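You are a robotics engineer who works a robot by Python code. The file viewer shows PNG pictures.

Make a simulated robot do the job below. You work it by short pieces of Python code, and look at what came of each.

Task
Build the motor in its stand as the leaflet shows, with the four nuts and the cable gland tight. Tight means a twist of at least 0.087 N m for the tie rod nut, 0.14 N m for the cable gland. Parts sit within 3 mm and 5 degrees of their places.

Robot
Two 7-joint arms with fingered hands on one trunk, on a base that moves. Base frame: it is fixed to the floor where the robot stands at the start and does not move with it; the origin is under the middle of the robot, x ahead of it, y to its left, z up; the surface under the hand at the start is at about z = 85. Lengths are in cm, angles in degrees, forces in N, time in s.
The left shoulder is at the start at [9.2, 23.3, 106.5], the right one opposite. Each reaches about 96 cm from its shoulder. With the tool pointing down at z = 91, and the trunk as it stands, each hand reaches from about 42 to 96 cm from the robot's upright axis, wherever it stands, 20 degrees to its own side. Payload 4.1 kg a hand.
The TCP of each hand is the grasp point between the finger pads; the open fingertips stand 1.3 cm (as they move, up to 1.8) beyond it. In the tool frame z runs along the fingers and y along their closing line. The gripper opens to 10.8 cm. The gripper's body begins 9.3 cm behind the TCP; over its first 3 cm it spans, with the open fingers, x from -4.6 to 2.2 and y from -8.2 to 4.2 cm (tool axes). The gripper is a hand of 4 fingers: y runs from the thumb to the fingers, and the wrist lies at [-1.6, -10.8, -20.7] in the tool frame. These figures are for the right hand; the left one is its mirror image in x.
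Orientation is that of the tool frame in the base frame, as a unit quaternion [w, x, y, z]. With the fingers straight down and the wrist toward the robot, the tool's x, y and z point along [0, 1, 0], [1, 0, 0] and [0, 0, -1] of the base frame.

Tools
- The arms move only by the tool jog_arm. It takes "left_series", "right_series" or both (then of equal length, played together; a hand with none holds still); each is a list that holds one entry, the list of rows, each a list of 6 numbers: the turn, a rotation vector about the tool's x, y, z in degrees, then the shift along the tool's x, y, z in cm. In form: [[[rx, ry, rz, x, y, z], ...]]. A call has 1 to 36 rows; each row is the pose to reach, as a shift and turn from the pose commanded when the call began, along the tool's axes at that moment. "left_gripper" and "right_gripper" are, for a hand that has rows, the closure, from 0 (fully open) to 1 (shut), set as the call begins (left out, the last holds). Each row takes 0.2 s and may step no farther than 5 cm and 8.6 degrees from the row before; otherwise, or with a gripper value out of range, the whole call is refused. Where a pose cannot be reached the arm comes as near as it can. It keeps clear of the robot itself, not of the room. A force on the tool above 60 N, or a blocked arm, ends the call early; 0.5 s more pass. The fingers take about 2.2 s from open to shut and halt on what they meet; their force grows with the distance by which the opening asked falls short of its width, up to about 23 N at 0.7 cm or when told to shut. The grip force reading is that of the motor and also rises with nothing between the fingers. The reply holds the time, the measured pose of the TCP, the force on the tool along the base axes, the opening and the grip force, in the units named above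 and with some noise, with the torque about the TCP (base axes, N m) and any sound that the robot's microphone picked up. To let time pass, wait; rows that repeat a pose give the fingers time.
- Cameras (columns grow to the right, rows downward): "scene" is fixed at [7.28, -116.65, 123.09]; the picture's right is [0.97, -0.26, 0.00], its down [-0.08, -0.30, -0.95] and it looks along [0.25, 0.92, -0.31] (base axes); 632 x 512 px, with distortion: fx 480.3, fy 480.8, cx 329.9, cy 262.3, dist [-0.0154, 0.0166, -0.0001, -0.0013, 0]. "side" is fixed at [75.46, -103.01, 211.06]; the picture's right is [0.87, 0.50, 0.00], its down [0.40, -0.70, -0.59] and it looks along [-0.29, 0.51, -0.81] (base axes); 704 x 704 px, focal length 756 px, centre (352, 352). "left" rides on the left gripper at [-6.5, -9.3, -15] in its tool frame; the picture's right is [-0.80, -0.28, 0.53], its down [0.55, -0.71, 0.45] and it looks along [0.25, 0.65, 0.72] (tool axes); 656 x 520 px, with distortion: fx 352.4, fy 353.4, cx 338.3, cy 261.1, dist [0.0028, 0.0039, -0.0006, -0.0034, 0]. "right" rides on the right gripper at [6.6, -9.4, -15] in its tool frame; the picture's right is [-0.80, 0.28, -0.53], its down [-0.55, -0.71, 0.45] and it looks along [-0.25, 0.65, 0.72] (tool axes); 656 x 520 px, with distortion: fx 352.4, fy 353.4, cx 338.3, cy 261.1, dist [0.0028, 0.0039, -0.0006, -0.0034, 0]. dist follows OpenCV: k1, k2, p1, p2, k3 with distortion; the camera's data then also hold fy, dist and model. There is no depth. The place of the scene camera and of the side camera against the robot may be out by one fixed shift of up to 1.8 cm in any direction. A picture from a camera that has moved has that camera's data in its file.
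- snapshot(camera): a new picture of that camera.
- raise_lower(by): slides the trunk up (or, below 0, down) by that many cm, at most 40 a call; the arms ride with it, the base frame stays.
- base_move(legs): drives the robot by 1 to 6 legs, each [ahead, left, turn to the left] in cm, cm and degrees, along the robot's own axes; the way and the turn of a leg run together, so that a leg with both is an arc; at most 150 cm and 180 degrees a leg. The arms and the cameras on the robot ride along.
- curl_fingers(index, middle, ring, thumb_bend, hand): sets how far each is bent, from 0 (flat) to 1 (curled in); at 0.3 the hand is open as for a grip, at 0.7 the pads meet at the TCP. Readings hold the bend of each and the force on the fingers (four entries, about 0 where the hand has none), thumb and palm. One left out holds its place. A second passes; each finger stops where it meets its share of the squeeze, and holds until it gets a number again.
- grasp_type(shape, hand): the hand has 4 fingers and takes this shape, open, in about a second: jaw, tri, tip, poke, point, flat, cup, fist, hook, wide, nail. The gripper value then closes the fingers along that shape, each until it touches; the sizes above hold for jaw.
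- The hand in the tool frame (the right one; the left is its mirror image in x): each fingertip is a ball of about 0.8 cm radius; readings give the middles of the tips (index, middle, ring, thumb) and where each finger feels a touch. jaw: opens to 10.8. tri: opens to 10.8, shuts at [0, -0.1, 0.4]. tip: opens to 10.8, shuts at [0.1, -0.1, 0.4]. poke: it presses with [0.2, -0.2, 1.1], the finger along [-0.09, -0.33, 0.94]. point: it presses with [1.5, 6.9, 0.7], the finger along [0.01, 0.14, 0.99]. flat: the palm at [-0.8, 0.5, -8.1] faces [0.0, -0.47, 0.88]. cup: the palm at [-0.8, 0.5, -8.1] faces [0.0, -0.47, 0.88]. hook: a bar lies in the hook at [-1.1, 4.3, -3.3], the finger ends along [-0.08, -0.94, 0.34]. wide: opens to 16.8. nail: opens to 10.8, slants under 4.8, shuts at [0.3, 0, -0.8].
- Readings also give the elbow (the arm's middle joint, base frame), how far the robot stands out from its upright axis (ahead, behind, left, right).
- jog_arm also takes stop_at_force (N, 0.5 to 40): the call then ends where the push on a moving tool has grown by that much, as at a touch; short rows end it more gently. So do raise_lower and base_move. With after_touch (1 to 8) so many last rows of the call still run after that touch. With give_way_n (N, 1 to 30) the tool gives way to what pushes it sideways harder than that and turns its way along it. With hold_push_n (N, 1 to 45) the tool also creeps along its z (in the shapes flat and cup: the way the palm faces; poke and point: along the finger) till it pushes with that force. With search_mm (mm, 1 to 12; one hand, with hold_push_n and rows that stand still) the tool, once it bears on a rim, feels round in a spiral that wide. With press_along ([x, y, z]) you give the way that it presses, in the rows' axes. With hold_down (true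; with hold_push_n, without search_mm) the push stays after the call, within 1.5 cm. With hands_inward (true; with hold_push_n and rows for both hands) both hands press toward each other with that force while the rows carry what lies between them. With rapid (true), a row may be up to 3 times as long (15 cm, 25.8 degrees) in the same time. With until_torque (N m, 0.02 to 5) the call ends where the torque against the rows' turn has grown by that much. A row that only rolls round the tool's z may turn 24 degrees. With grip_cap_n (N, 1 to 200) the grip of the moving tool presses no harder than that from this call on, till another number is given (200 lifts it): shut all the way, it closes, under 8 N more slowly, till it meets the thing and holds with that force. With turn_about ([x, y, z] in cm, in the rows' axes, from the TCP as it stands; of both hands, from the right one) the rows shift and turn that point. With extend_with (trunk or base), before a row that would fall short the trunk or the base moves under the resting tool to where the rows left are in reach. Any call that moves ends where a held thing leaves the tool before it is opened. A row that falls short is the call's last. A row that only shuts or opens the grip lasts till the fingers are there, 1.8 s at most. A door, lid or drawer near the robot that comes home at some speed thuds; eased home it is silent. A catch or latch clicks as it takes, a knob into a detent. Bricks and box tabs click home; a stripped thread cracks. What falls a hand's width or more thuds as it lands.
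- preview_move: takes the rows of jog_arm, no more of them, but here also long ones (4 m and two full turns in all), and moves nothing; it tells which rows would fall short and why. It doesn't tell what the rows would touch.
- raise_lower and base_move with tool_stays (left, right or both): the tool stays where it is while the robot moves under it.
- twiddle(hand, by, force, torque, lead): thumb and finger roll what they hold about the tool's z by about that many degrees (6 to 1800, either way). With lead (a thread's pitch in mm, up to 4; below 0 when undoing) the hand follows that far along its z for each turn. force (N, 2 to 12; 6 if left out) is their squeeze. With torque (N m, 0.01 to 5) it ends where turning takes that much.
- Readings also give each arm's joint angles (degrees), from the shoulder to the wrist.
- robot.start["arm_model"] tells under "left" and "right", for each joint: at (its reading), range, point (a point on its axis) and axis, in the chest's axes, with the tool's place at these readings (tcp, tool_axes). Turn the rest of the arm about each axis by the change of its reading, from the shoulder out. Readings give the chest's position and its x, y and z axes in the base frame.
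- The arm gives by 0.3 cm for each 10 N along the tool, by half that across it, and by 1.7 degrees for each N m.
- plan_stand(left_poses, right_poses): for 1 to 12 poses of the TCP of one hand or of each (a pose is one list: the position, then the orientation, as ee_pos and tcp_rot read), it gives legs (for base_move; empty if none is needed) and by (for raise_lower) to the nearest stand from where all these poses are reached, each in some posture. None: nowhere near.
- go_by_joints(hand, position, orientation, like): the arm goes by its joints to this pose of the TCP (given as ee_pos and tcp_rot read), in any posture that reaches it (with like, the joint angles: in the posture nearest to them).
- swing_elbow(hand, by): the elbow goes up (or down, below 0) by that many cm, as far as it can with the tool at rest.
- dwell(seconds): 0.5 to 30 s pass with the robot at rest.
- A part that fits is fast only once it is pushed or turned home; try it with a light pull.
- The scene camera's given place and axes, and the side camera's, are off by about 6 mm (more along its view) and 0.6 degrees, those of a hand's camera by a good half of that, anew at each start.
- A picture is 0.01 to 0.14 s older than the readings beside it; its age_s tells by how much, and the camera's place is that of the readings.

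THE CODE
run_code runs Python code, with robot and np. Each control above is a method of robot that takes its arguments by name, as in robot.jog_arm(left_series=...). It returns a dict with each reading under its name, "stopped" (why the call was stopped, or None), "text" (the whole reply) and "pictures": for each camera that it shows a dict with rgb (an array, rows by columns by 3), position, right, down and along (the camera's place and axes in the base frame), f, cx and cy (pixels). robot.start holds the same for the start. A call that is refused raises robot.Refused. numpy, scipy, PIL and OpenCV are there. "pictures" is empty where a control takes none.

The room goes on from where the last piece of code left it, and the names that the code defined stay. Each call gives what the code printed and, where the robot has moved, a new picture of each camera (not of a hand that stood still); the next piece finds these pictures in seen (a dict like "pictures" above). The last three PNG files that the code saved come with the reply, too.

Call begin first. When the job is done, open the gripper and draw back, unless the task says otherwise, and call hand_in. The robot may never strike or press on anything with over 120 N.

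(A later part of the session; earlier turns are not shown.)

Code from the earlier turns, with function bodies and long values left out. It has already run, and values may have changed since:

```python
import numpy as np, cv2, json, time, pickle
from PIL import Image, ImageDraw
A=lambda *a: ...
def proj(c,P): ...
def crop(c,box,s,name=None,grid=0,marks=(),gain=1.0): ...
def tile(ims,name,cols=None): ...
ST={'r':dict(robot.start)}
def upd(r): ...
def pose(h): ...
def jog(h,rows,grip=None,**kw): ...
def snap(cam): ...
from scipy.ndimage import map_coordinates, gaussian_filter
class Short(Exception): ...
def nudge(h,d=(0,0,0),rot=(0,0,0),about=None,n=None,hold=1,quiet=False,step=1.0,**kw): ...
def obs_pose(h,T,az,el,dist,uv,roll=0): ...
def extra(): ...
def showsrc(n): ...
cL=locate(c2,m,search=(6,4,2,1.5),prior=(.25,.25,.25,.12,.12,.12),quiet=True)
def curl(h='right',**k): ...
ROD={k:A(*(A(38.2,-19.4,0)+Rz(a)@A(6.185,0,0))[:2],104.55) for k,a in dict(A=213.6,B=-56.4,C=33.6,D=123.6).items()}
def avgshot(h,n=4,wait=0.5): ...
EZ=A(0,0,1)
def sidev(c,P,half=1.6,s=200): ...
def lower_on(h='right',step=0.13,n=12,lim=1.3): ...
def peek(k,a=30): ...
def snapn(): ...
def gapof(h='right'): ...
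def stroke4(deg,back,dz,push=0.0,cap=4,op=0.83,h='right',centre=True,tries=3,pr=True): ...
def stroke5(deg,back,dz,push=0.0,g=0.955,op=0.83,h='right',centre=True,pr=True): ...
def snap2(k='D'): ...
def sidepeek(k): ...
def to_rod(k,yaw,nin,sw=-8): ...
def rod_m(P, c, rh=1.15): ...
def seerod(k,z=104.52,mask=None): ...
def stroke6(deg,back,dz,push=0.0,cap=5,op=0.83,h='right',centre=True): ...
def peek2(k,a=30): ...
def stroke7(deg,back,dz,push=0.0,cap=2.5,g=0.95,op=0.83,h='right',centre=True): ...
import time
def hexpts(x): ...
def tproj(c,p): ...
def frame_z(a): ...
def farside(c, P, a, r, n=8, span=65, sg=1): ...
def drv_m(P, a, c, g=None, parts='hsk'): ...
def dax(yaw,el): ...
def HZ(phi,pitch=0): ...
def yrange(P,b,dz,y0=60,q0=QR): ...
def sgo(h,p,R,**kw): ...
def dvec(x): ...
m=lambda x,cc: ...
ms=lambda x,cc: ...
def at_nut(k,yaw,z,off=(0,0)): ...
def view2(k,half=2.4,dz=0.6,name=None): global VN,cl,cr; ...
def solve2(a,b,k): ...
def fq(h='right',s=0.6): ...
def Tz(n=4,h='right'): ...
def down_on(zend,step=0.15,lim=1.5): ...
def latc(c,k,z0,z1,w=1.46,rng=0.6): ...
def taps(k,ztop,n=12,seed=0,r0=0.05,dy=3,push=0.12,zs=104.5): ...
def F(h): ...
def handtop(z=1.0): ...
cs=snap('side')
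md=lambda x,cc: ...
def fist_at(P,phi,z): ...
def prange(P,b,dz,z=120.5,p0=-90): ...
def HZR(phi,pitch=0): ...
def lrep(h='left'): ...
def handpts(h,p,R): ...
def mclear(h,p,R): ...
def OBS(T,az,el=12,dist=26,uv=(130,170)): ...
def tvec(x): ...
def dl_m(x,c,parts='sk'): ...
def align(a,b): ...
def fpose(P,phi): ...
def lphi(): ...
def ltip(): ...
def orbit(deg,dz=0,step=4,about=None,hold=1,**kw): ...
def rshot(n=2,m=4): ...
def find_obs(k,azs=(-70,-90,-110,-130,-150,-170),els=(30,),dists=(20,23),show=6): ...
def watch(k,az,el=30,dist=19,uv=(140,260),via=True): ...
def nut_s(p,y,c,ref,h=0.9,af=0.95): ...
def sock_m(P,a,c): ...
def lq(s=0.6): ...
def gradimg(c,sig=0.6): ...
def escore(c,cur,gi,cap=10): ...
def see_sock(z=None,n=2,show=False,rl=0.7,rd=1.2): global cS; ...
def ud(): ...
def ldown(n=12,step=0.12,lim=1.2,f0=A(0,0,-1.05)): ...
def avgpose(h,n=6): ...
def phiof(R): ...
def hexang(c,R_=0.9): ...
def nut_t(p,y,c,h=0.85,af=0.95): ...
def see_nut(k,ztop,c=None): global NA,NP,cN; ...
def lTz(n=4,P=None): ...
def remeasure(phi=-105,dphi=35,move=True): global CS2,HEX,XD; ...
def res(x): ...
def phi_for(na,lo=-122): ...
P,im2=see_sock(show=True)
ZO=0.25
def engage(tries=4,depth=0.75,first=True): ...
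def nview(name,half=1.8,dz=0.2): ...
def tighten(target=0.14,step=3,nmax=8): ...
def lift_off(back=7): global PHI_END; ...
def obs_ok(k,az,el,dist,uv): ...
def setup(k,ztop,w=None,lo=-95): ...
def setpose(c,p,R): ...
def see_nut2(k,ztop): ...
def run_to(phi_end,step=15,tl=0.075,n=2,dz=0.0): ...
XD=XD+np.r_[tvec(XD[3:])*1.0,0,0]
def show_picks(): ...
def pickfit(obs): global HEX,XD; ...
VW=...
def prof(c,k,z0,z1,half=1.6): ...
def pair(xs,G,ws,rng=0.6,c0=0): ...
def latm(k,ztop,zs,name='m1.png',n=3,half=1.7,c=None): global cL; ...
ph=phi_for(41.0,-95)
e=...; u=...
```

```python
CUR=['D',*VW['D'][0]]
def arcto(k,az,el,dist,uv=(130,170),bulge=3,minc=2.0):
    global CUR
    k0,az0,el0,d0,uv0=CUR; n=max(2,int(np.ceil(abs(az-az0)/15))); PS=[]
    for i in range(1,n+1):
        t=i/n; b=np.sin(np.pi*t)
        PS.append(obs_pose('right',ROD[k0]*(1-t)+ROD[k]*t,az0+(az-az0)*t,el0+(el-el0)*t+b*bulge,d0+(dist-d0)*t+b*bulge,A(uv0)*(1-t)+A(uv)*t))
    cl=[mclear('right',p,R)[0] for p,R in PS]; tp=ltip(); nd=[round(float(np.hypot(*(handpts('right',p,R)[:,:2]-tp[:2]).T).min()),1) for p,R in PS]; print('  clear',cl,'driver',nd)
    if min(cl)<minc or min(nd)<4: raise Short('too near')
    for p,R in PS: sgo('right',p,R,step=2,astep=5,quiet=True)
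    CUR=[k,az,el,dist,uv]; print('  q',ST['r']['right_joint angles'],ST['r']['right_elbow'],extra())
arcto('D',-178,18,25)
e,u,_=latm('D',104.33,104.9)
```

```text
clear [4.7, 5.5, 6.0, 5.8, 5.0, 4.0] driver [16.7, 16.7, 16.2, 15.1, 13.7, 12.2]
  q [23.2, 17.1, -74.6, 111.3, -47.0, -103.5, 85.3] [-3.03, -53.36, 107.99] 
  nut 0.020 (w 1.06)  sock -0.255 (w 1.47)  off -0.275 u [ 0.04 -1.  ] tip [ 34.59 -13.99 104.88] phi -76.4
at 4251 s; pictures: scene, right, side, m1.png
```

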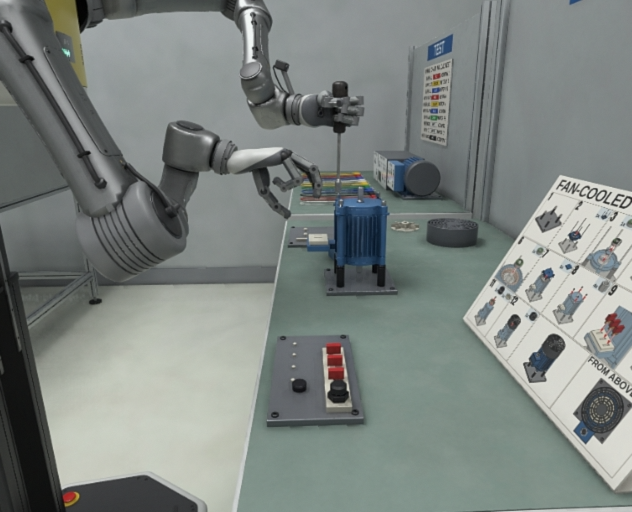

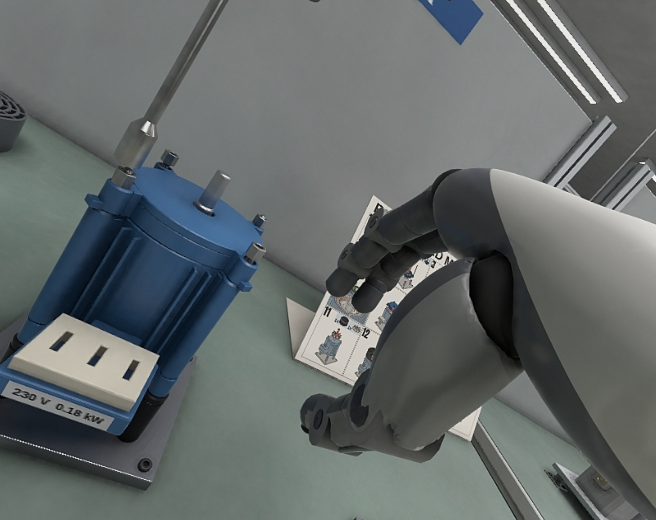

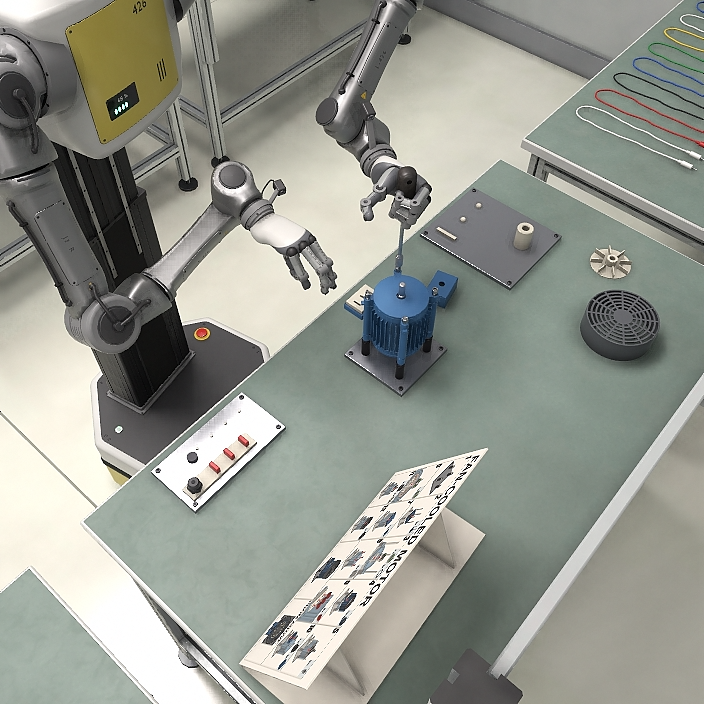

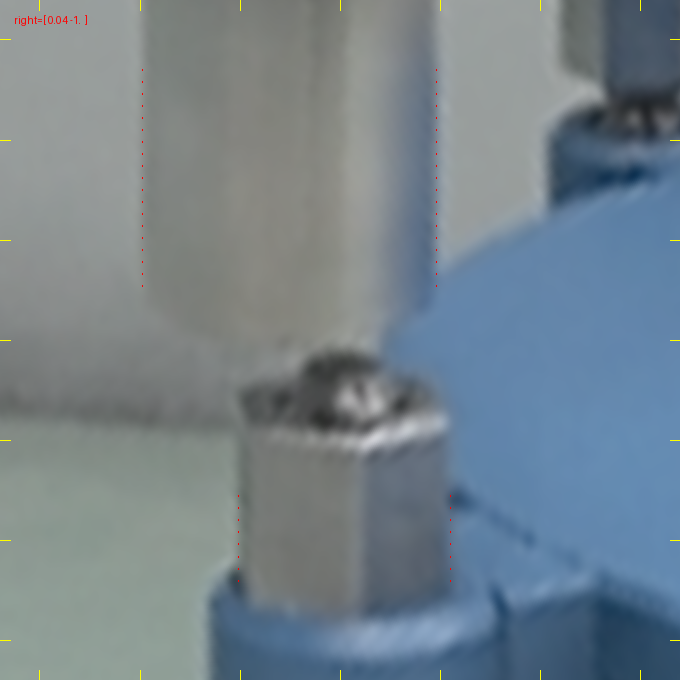

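```python
def atip(n=8):
    p,R=avgpose('left',n); return p+R@XD[:3]
u1=A(0.985,-0.174,0); d1=A(0.174,0.985,0)
t=atip(); print(t.round(2),t@u1)
nudge('left',-e/(d1@u)*d1,n=2,quiet=True,hold=2)
e,u,im=latm('D',104.33,104.9,name=None)
t=atip(); print(t.round(2),t@u1)
cs=avgshot('scene',8); im2=sidev(cs,ROD['D']+A(0,0,0.3),2.5,136)
tile([im,im2],'m1.png'); time.sleep(0.3)
```

```text
[ 34.6  -14.   104.87] 36.51957126752246
  nut 0.020 (w 1.06)  sock 0.185 (w 1.47)  off 0.165 u [ 0.04 -1.  ] tip [ 34.5  -14.51 104.94] phi -76.4
[ 34.5  -14.51 104.94] 36.51002876752245
Traceback (most recent call last):
  File "code573", line 8, in <module>
    cs=avgshot('scene',8); im2=sidev(cs,ROD['D']+A(0,0,0.3),2.5,136)
  File "code430", line 20, in avgshot
    c=shot(h,wait); a=c['rgb'].astype(float)
KeyError: 'scene_ee_pos'
at 4262 s; pictures: scene, left, side
```

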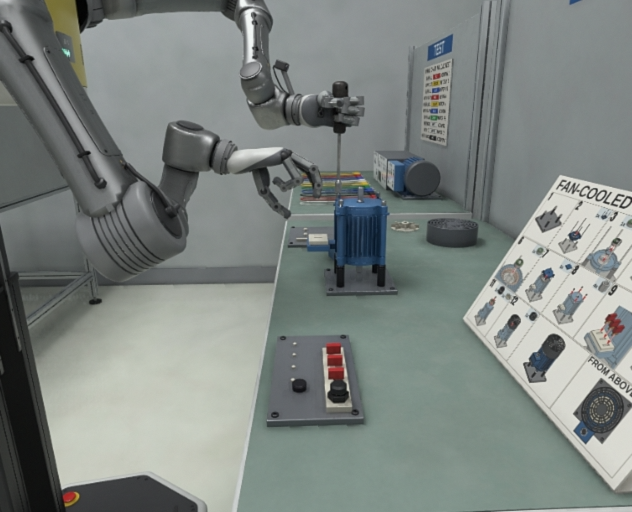

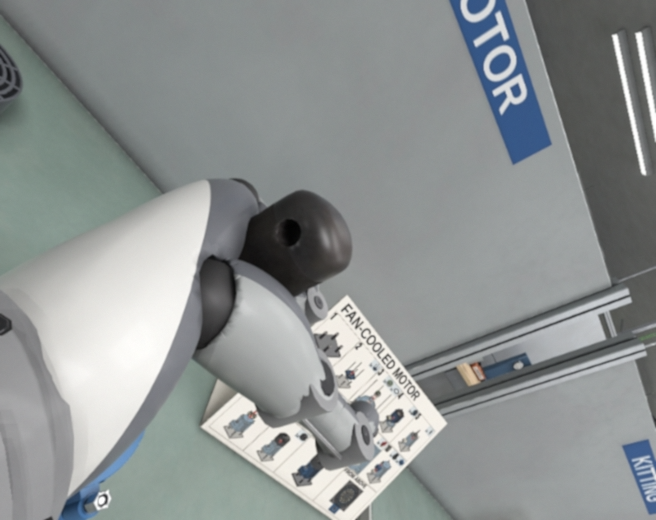

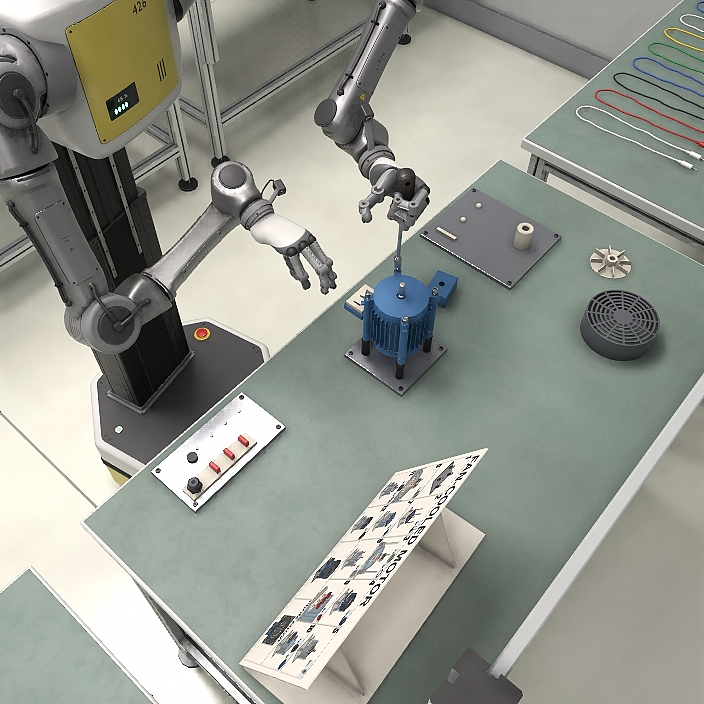

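```python
def avgfix(k,n=8):
    c=snap(k); a=c['rgb'].astype(float)
    for i in range(n-1): a+=snap(k)['rgb']
    c['rgb']=(a/n); return c
nudge('left',-e/(d1@u)*d1,n=2,quiet=True,hold=2)
e,u,im=latm('D',104.33,104.9,name=None)
if abs(e)>0.02:
    nudge('left',-e/(d1@u)*d1,n=1,quiet=True,hold=2); e,u,im=latm('D',104.33,104.9,name=None)
t=atip(); print(t.round(2),t@u1)
cs=avgfix('scene',8); im2=sidev(cs,ROD['D']+A(0,0,0.3),3.4,100)
tile([im,im2],'m1.png'); time.sleep(0.3)
```

```text
nut 0.015 (w 1.07)  sock -0.015 (w 1.47)  off -0.030 u [ 0.04 -1.  ] tip [ 34.54 -14.27 104.93] phi -76.4
  nut 0.015 (w 1.07)  sock -0.015 (w 1.47)  off -0.030 u [ 0.04 -1.  ] tip [ 34.54 -14.27 104.93] phi -76.4
[ 34.54 -14.27 104.93] 36.50766876752245
at 4268 s; pictures: scene, side, m1.png
```

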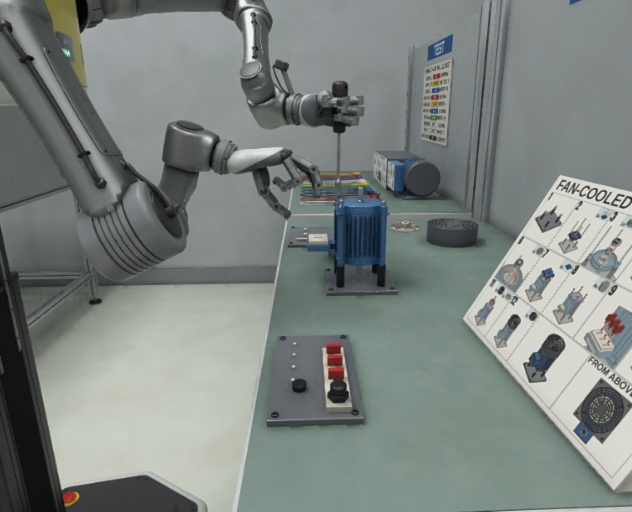

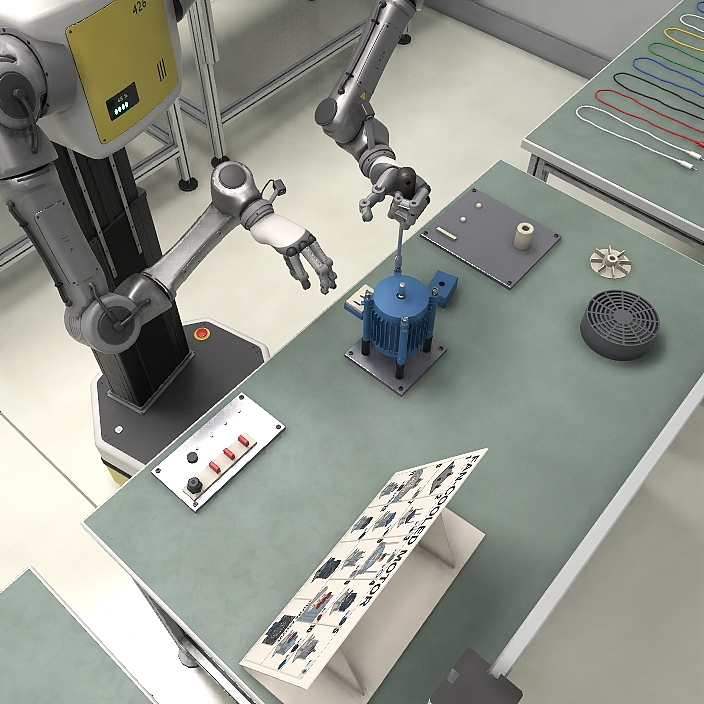

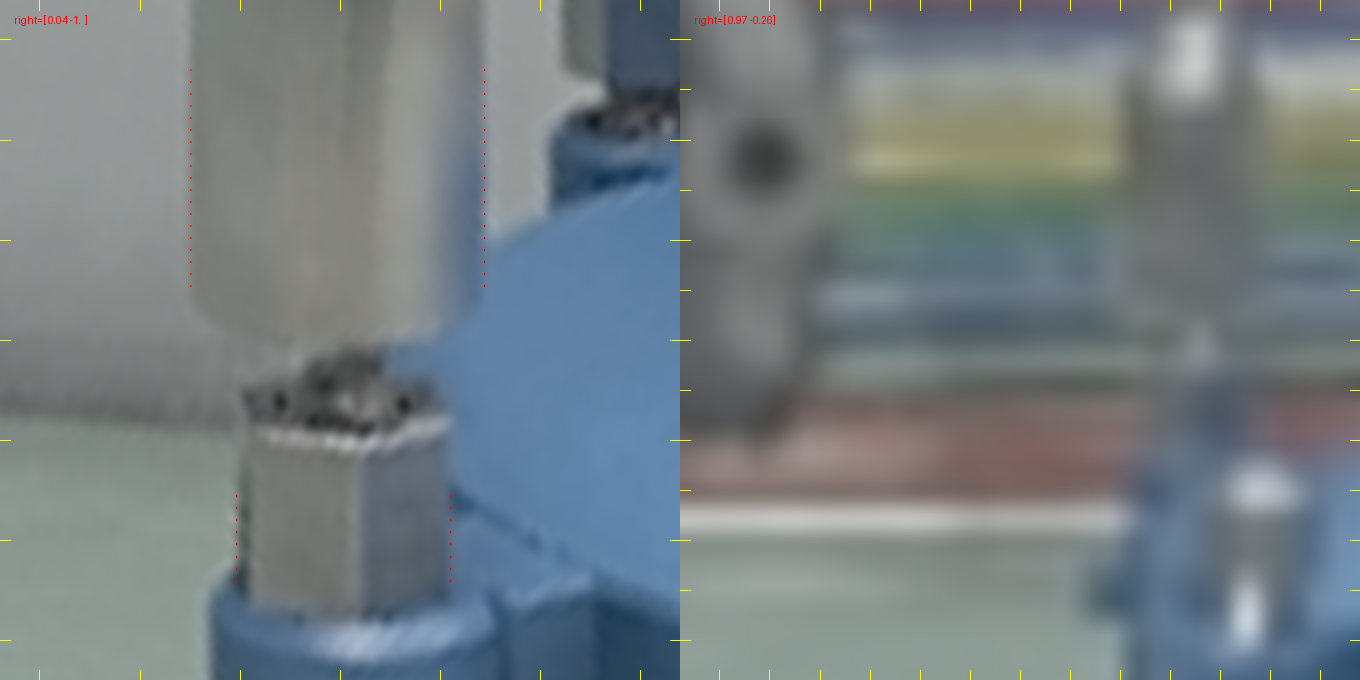

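```python
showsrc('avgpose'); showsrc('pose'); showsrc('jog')
def reaim(dz=0.15):
    p,R=pose('left'); v=list(R.T@A(0,0,dz)); r=jog('left',[[0,0,0]+v,[0,0,0]+v,[0]*6,[0]*6,[0]*6]); return r
reaim(); e,u,im=latm('D',104.33,104.9,name=None)
arcto('D',-100,18,31); print(ltip().round(2)); reaim()
e1,u_,im1=latm('D',104.33,104.9,name=None)
tile([im,im1],'m1.png'); time.sleep(0.3)
```

```text
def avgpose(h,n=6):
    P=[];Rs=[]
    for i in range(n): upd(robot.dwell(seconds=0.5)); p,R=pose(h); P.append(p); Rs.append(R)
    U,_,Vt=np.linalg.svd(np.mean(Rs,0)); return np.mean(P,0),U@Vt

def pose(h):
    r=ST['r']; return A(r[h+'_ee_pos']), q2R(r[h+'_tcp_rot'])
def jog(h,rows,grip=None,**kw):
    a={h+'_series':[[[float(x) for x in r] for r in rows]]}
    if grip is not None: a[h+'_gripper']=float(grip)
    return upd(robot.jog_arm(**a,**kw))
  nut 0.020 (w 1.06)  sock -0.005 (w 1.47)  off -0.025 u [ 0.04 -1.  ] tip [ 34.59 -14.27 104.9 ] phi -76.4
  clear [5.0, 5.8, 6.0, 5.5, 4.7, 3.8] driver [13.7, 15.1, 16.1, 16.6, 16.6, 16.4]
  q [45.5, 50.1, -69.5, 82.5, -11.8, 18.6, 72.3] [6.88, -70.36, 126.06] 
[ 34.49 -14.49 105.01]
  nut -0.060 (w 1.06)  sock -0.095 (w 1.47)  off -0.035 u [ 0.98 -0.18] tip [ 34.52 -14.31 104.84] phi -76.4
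at 4280 s; pictures: scene, right, side, m1.png
```

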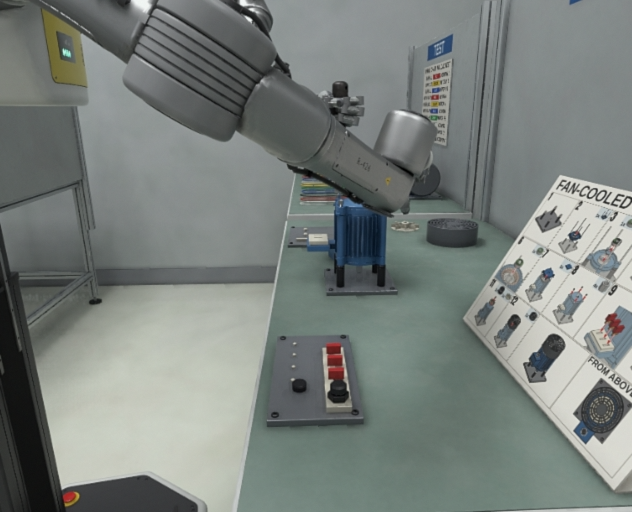

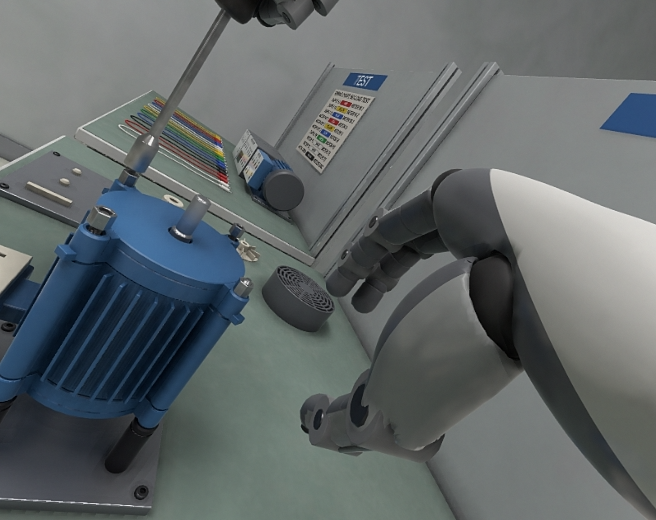

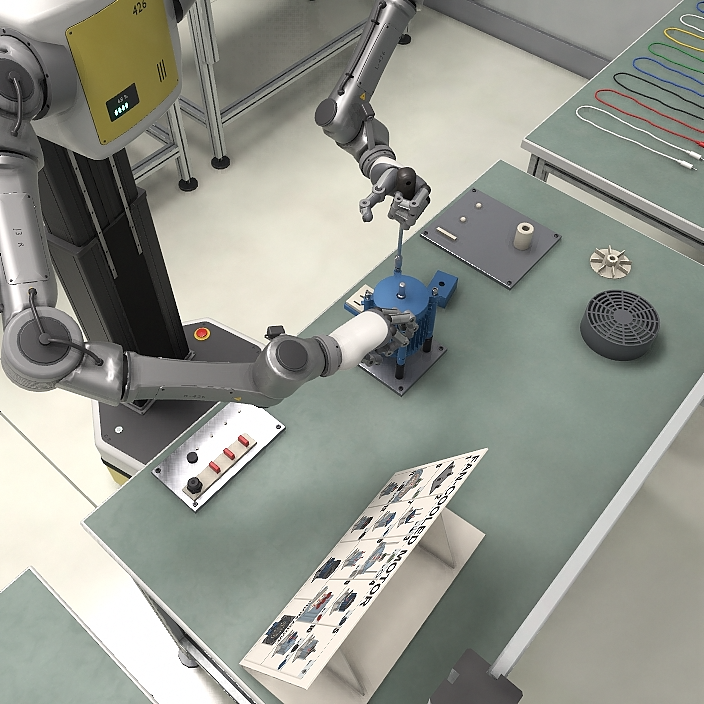

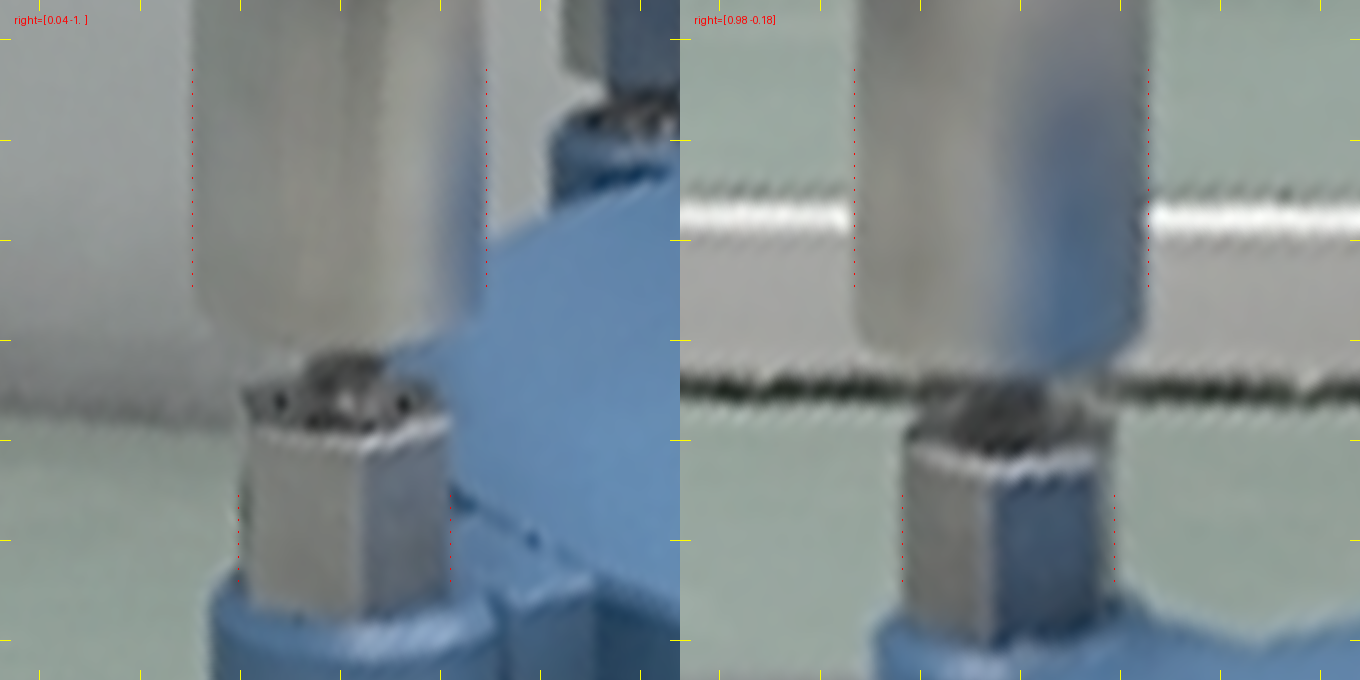

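```python
def ff(): return A(ST['r']['left_finger forces'])
def descend(n,dz=0.1,corr=(0,0,0),lim=1.5):
    upd(robot.dwell(seconds=0.5)); f0=ff()
    for i in range(n):
        nudge('left',A(0,0,-dz)+(A(corr) if i==0 else 0),n=2,quiet=True,hold=1); j1=np.abs(ff()-f0).max(); f=lq(0.5); j=max(j1,np.abs(ff()-f0).max())
        if j>lim or f[2]>0.0 or np.hypot(*f[:2])>1.3: print('touch',round(j,1)); return False
    return True
descend(1,0.25,corr=(0.03,-0.03,0)); e1,u_,im1=latm('D',104.33,104.65,name='m1.png')
```

```text
tip [ 34.52 -14.29 104.63] phi -76.4 F [ 0.05 -0.32 -0.7 ] ff [13.5, 7.9, 4.6, 0.0, 1.6, 26.9] 
  nut -0.065 (w 1.07)  sock -0.090 (w 1.48)  off -0.025 u [ 0.98 -0.18] tip [ 34.52 -14.29 104.63] phi -76.4
at 4282 s; pictures: scene, side, m1.png
```

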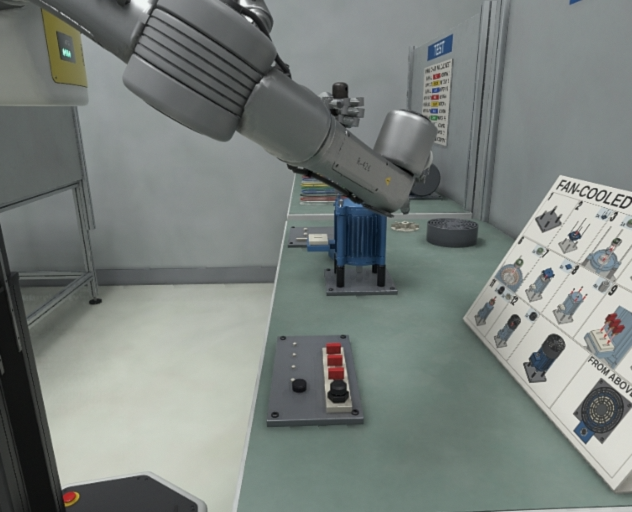

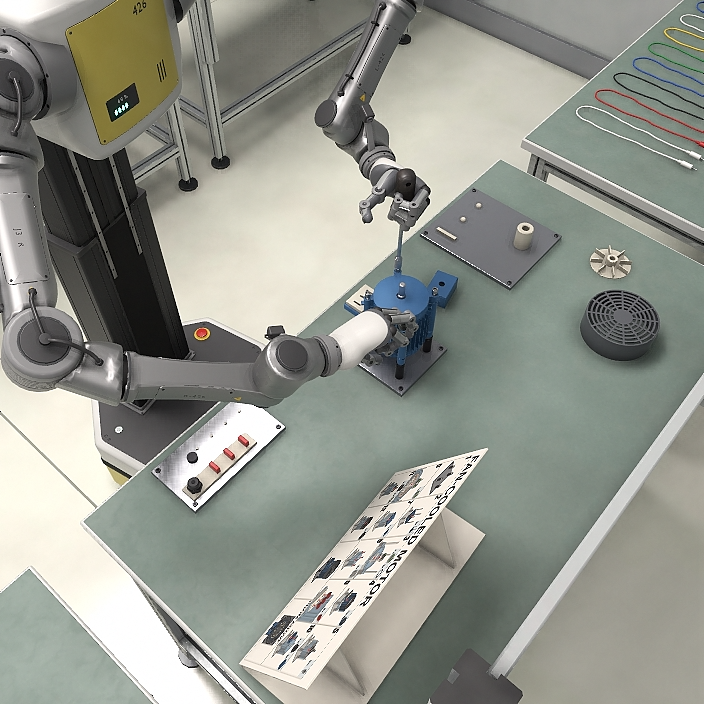

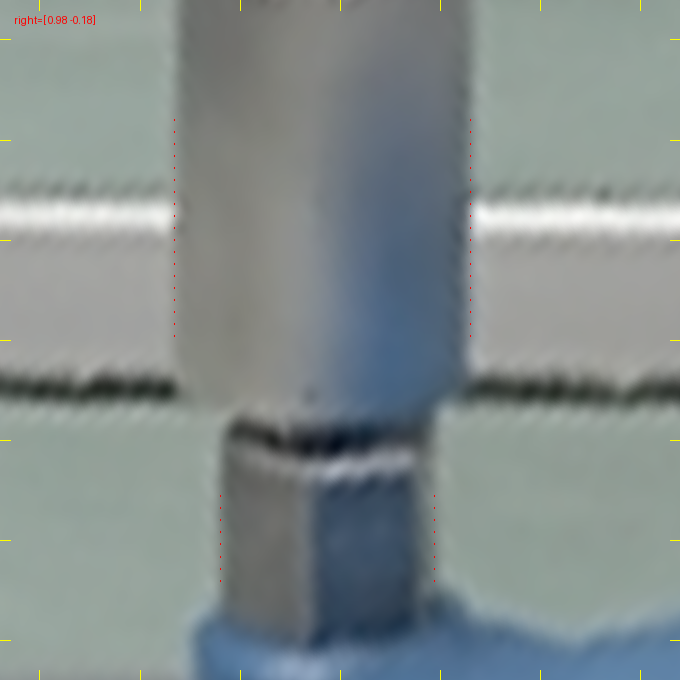

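```python
ok=descend(8,0.1,corr=(0.02,0,0)); sidev(rshot(3),ROD['D'],1.7,200).save('m1.png'); time.sleep(0.3)
```

```text
tip [ 34.62 -14.52 104.58] phi -76.4 F [ 0.2  -0.16 -1.03] ff [13.4, 7.9, 4.6, 0.0, 1.5, 26.7] 
   tip [ 34.55 -14.38 104.29] phi -76.4 F [-0.15  0.   -1.51] ff [13.3, 8.0, 4.6, 0.0, 1.4, 26.8] 
   tip [ 34.59 -14.33 104.25] phi -76.4 F [ 0.02  0.12 -0.91] ff [13.4, 7.9, 4.7, 0.0, 1.5, 26.8] 
   tip [ 34.59 -14.33 104.26] phi -76.4 F [ 0.28 -0.16 -1.17] ff [13.4, 7.9, 4.6, 0.0, 1.5, 26.9] 
   tip [ 34.57 -14.29 104.13] phi -76.4 F [ 0.   -0.14 -1.11] ff [13.5, 7.9, 4.7, 0.1, 1.5, 27.0] 
   tip [ 34.54 -14.27 103.9 ] phi -76.4 F [ 0.18  0.34 -0.84] ff [13.4, 7.8, 4.6, 0.0, 1.7, 27.1] 
   tip [ 34.53 -14.45 103.97] phi -76.4 F [-0.02  0.19 -0.79] ff [13.5, 7.9, 4.6, 0.0, 1.5, 27.1] 
   tip [ 34.53 -14.36 103.79] phi -76.4 F [ 0.18  0.04 -0.71] ff [13.5, 7.9, 4.5, 0.0, 1.6, 27.2]
at 4293 s; pictures: scene, left, side, m1.png
```

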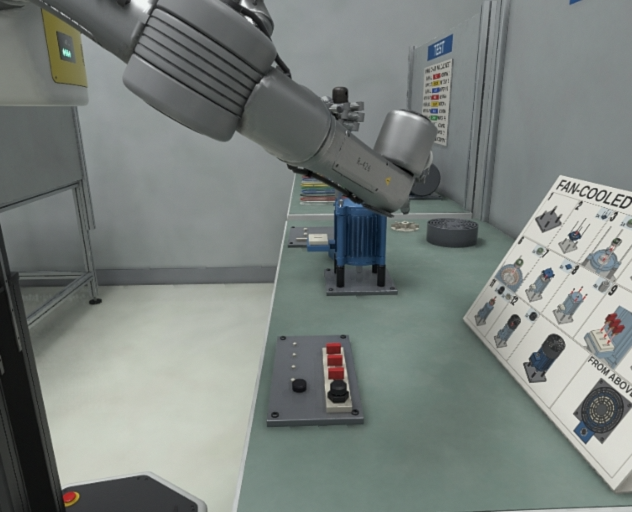

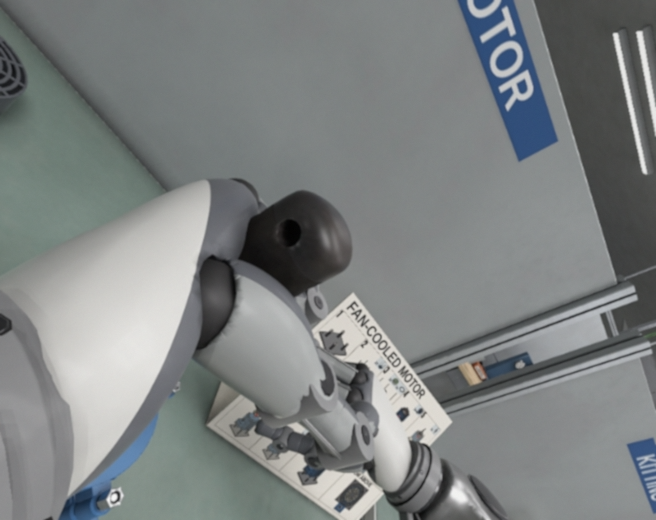

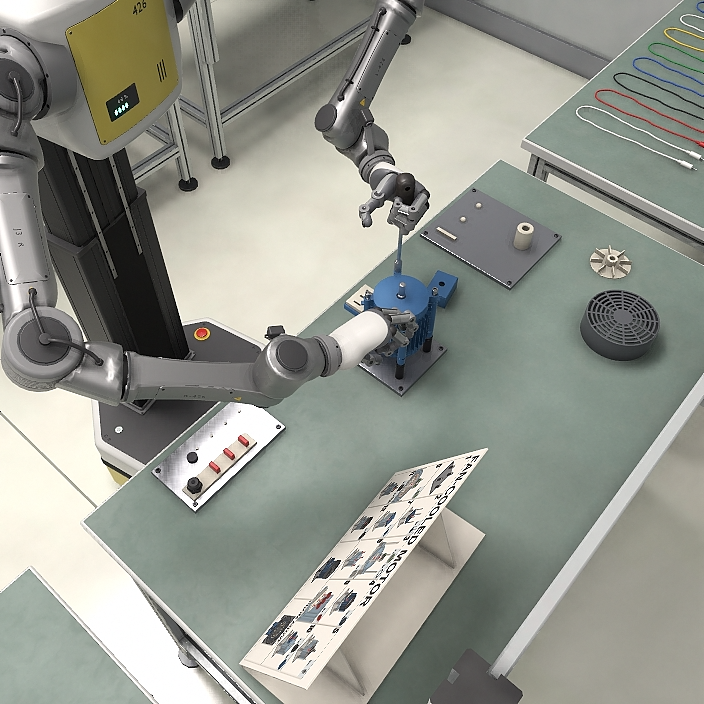

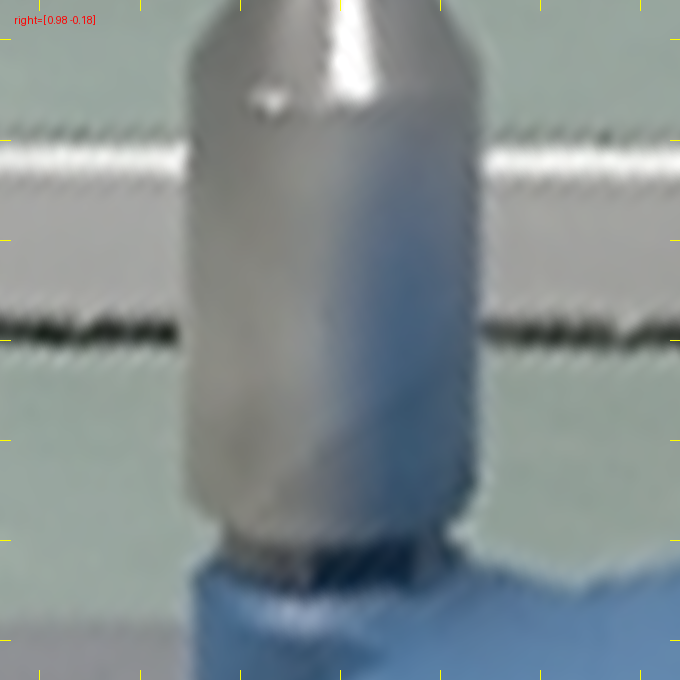

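```python
descend(1,0.1)
t=run_to(-150,step=15,n=2); print(t); sidev(rshot(3),ROD['D'],1.7,200).save('m1.png'); time.sleep(0.3)
```

```text
tip [ 34.51 -14.27 103.71] phi -76.4 F [ 0.19  0.32 -1.24] ff [13.5, 7.8, 4.6, 0.1, 1.5, 27.2] 
   phi -91.5 z 103.74  Tz 0.027 Txy [-0.05  0.02] F [ 0.1  0.3 -0.2] ff [13.3, 7.9, 4.8, 0.0, 1.6, 27.2] 
   phi -106.3 z 103.73  Tz -0.030 Txy [-0.07 -0.04] F [ 0.2  0.7 -1.4] ff [13.6, 7.9, 4.6, 0.1, 1.8, 27.7] 
   phi -121.2 z 103.68  Tz 0.031 Txy [-0.07  0.  ] F [ 0.4  0.6 -0.5] ff [13.6, 7.9, 4.9, 0.0, 1.5, 27.7] 
   phi -136.4 z 103.63  Tz -0.012 Txy [-0.03 -0.06] F [ 0.5  0.6 -2.2] ff [11.7, 7.3, 2.7, 0.0, 1.0, 22.0] 
   phi -149.9 z 103.71  Tz 0.032 Txy [-0.05  0.  ] F [ 0.6  0.4 -2.2] ff [11.7, 7.9, 4.7, 0.0, 0.9, 24.6] 
0
at 4309 s; pictures: scene, left, side, m1.png
```

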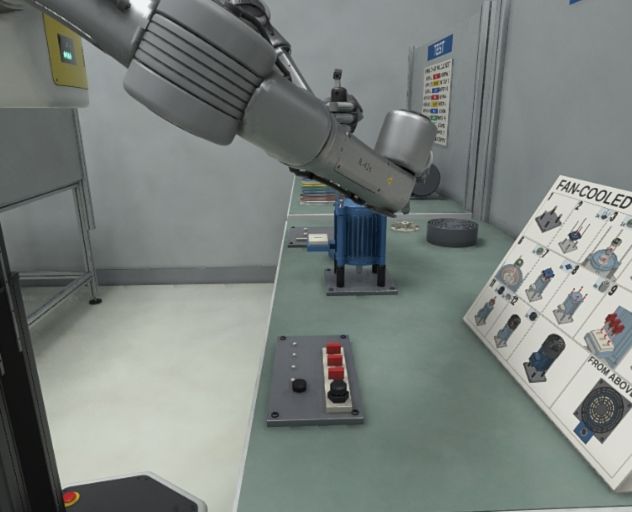

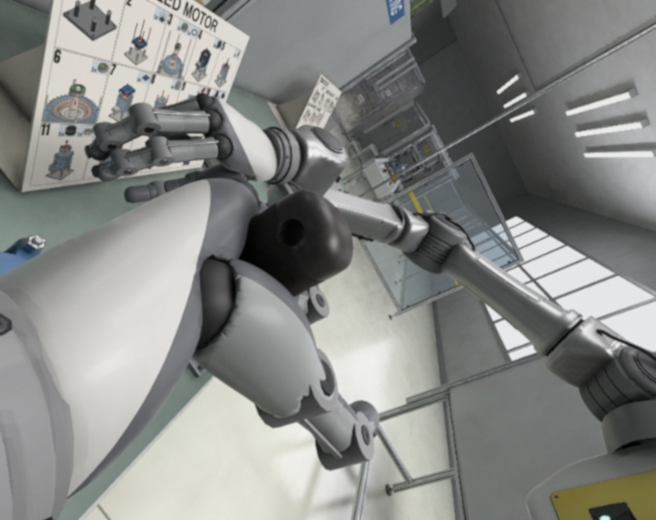

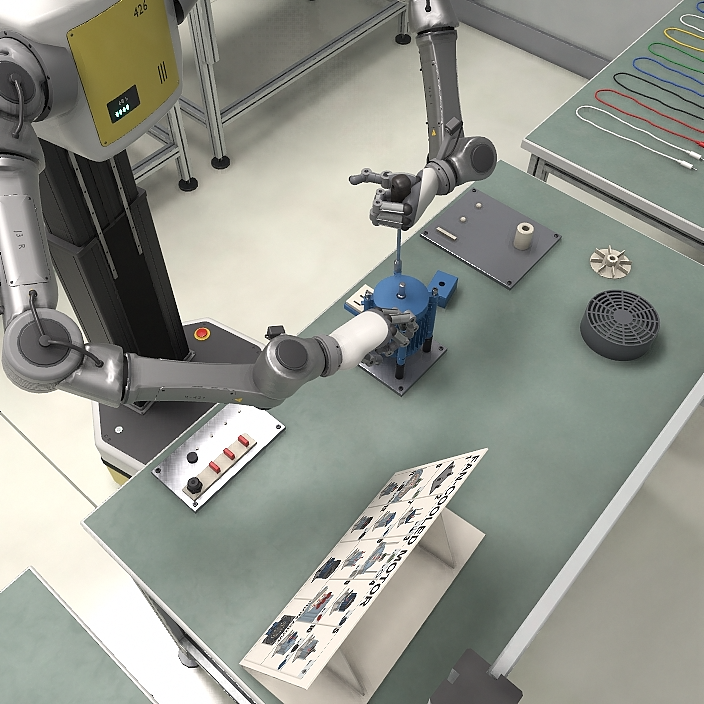

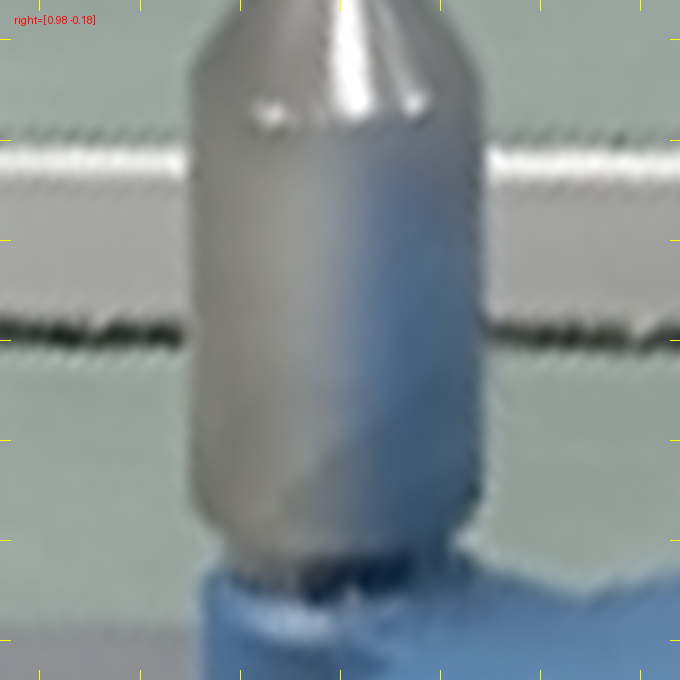

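```python
def lcrop(): 
    c=snap('left'); return crop(c,(220,160,400,340),3,grid=20)
def fist(v): 
    r=curl('left',index=v,middle=v,ring=v); return r
nudge('left',(0.07,0.05,-0.03),n=2,quiet=True); lq()
ims=[lcrop()]
for v in (0.94,0.90,0.87):
    fist(v); lq(); print(ST['r']['left_bend'],ST['r']['left_fingertips'][:3]); ims.append(lcrop())
tile(ims,'m1.png'); sidev(rshot(3),ROD['D'],1.7,200).save('m2.png'); time.sleep(0.3)
```

```text
tip [ 34.55 -14.22 103.66] phi -150.1 F [ 0.71 -0.03 -1.18] ff [11.7, 7.7, 4.0, 0.1, 1.1, 24.0] 
   tip [ 34.55 -14.23 103.67] phi -150.1 F [ 0.15  0.08 -0.14] ff [0.0, 0.0, 0.0, 0.1, 1.5, 2.3] 
[0.94, 0.95, 0.95, 0.1] [[-0.57, -1.36, -5.22], [1.16, -1.31, -5.34], [2.72, -1.64, -5.85]]
   tip [ 34.55 -14.23 103.67] phi -150.1 F [-0.04 -0.42 -0.37] ff [0.0, 0.0, 0.1, 0.1, 1.6, 2.2] 
[0.9, 0.9, 0.9, 0.1] [[-0.3, -1.72, -4.25], [1.11, -1.53, -4.23], [2.76, -1.86, -4.73]]
   tip [ 34.55 -14.23 103.67] phi -150.1 F [ 0.16 -0.15 -0.41] ff [0.1, 0.0, 0.1, 0.0, 1.5, 2.3] 
[0.87, 0.87, 0.87, 0.1] [[-0.42, -1.75, -3.43], [1.06, -1.51, -3.42], [2.7, -1.83, -4.01]]
at 4316 s; pictures: scene, left, side, m2.png
```

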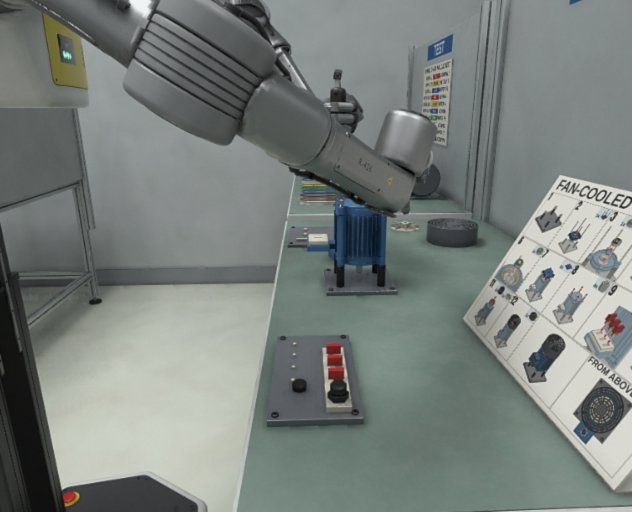

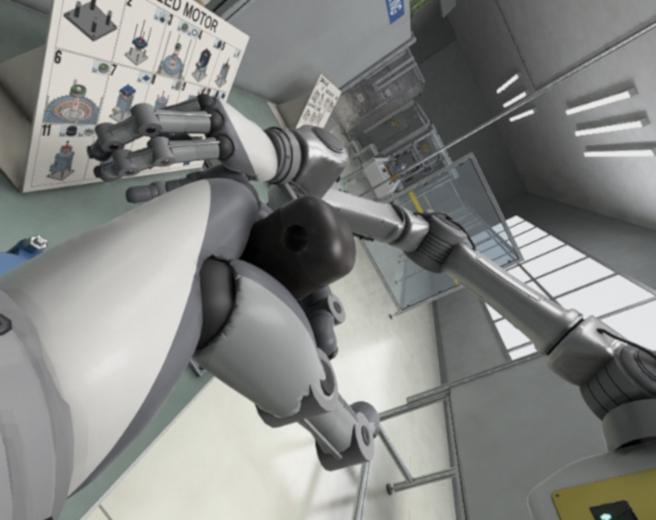

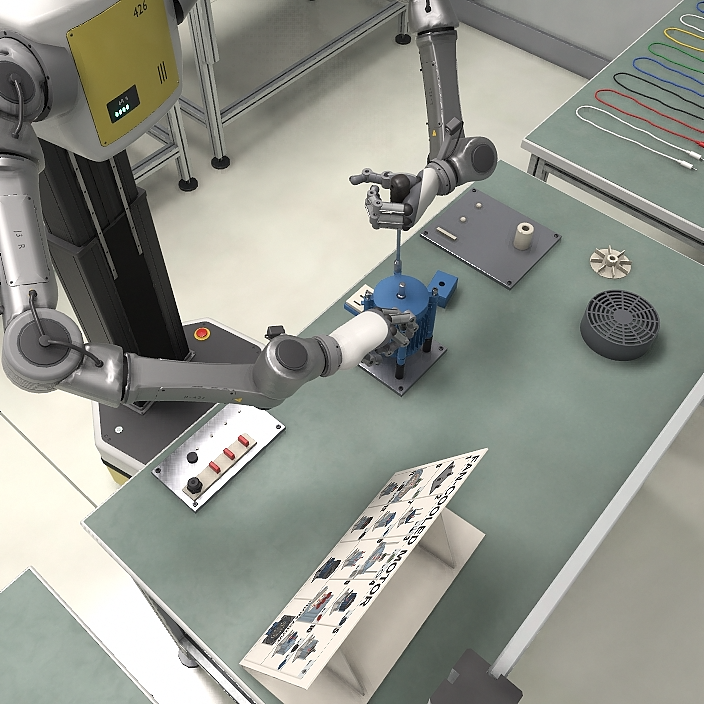

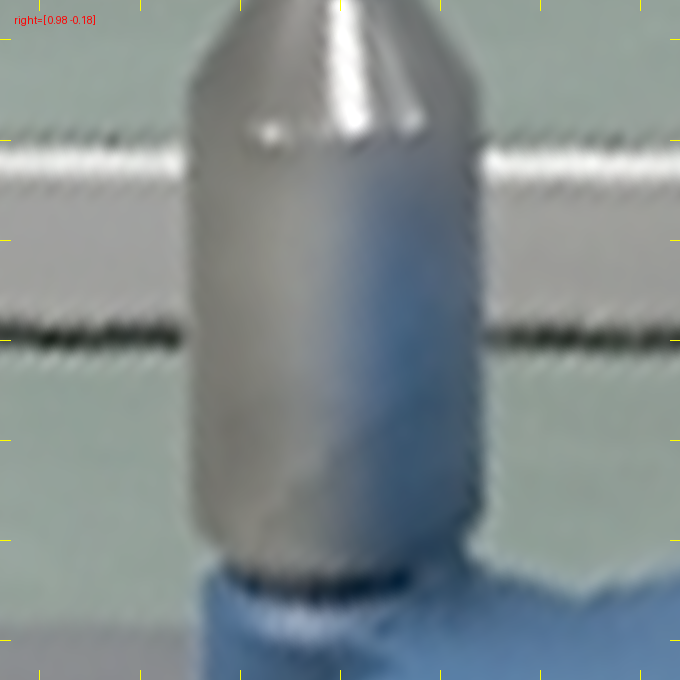

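```python
PALM=A(0,-0.47,0.88)
def palm_off(s):
    v=pose('left')[1]@PALM; v[2]=0; v/=np.linalg.norm(v); return nudge('left',-s*v,n=2,quiet=True)
AX=atip(2); ims=[lcrop()]
palm_off(0.3)
for i in range(3):
    orbit(-30,about=AX,step=5); lq(0.5); ims.append(lcrop())
palm_off(-0.3); lq(); ims.append(lcrop()); ims.append(sidev(rshot(2),ROD['D'],1.7,160))
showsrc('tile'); tile(ims[:3],'m1.png'); tile(ims[3:],'m2.png'); time.sleep(0.3)
```

```text
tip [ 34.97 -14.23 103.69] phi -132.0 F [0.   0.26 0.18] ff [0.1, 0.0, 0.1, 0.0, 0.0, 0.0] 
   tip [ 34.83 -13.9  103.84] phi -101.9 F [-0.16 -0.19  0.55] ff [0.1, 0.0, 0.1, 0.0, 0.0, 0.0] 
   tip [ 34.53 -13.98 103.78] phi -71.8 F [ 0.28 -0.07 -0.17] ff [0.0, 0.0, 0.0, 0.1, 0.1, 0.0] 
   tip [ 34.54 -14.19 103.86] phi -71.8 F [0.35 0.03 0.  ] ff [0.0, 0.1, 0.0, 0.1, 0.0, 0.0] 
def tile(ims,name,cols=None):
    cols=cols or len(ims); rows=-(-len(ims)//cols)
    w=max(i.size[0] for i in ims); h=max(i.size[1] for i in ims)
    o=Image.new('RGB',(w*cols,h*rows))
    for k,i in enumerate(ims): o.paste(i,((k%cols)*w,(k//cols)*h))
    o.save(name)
at 4328 s; pictures: scene, left, side, m1.png, m2.png
```

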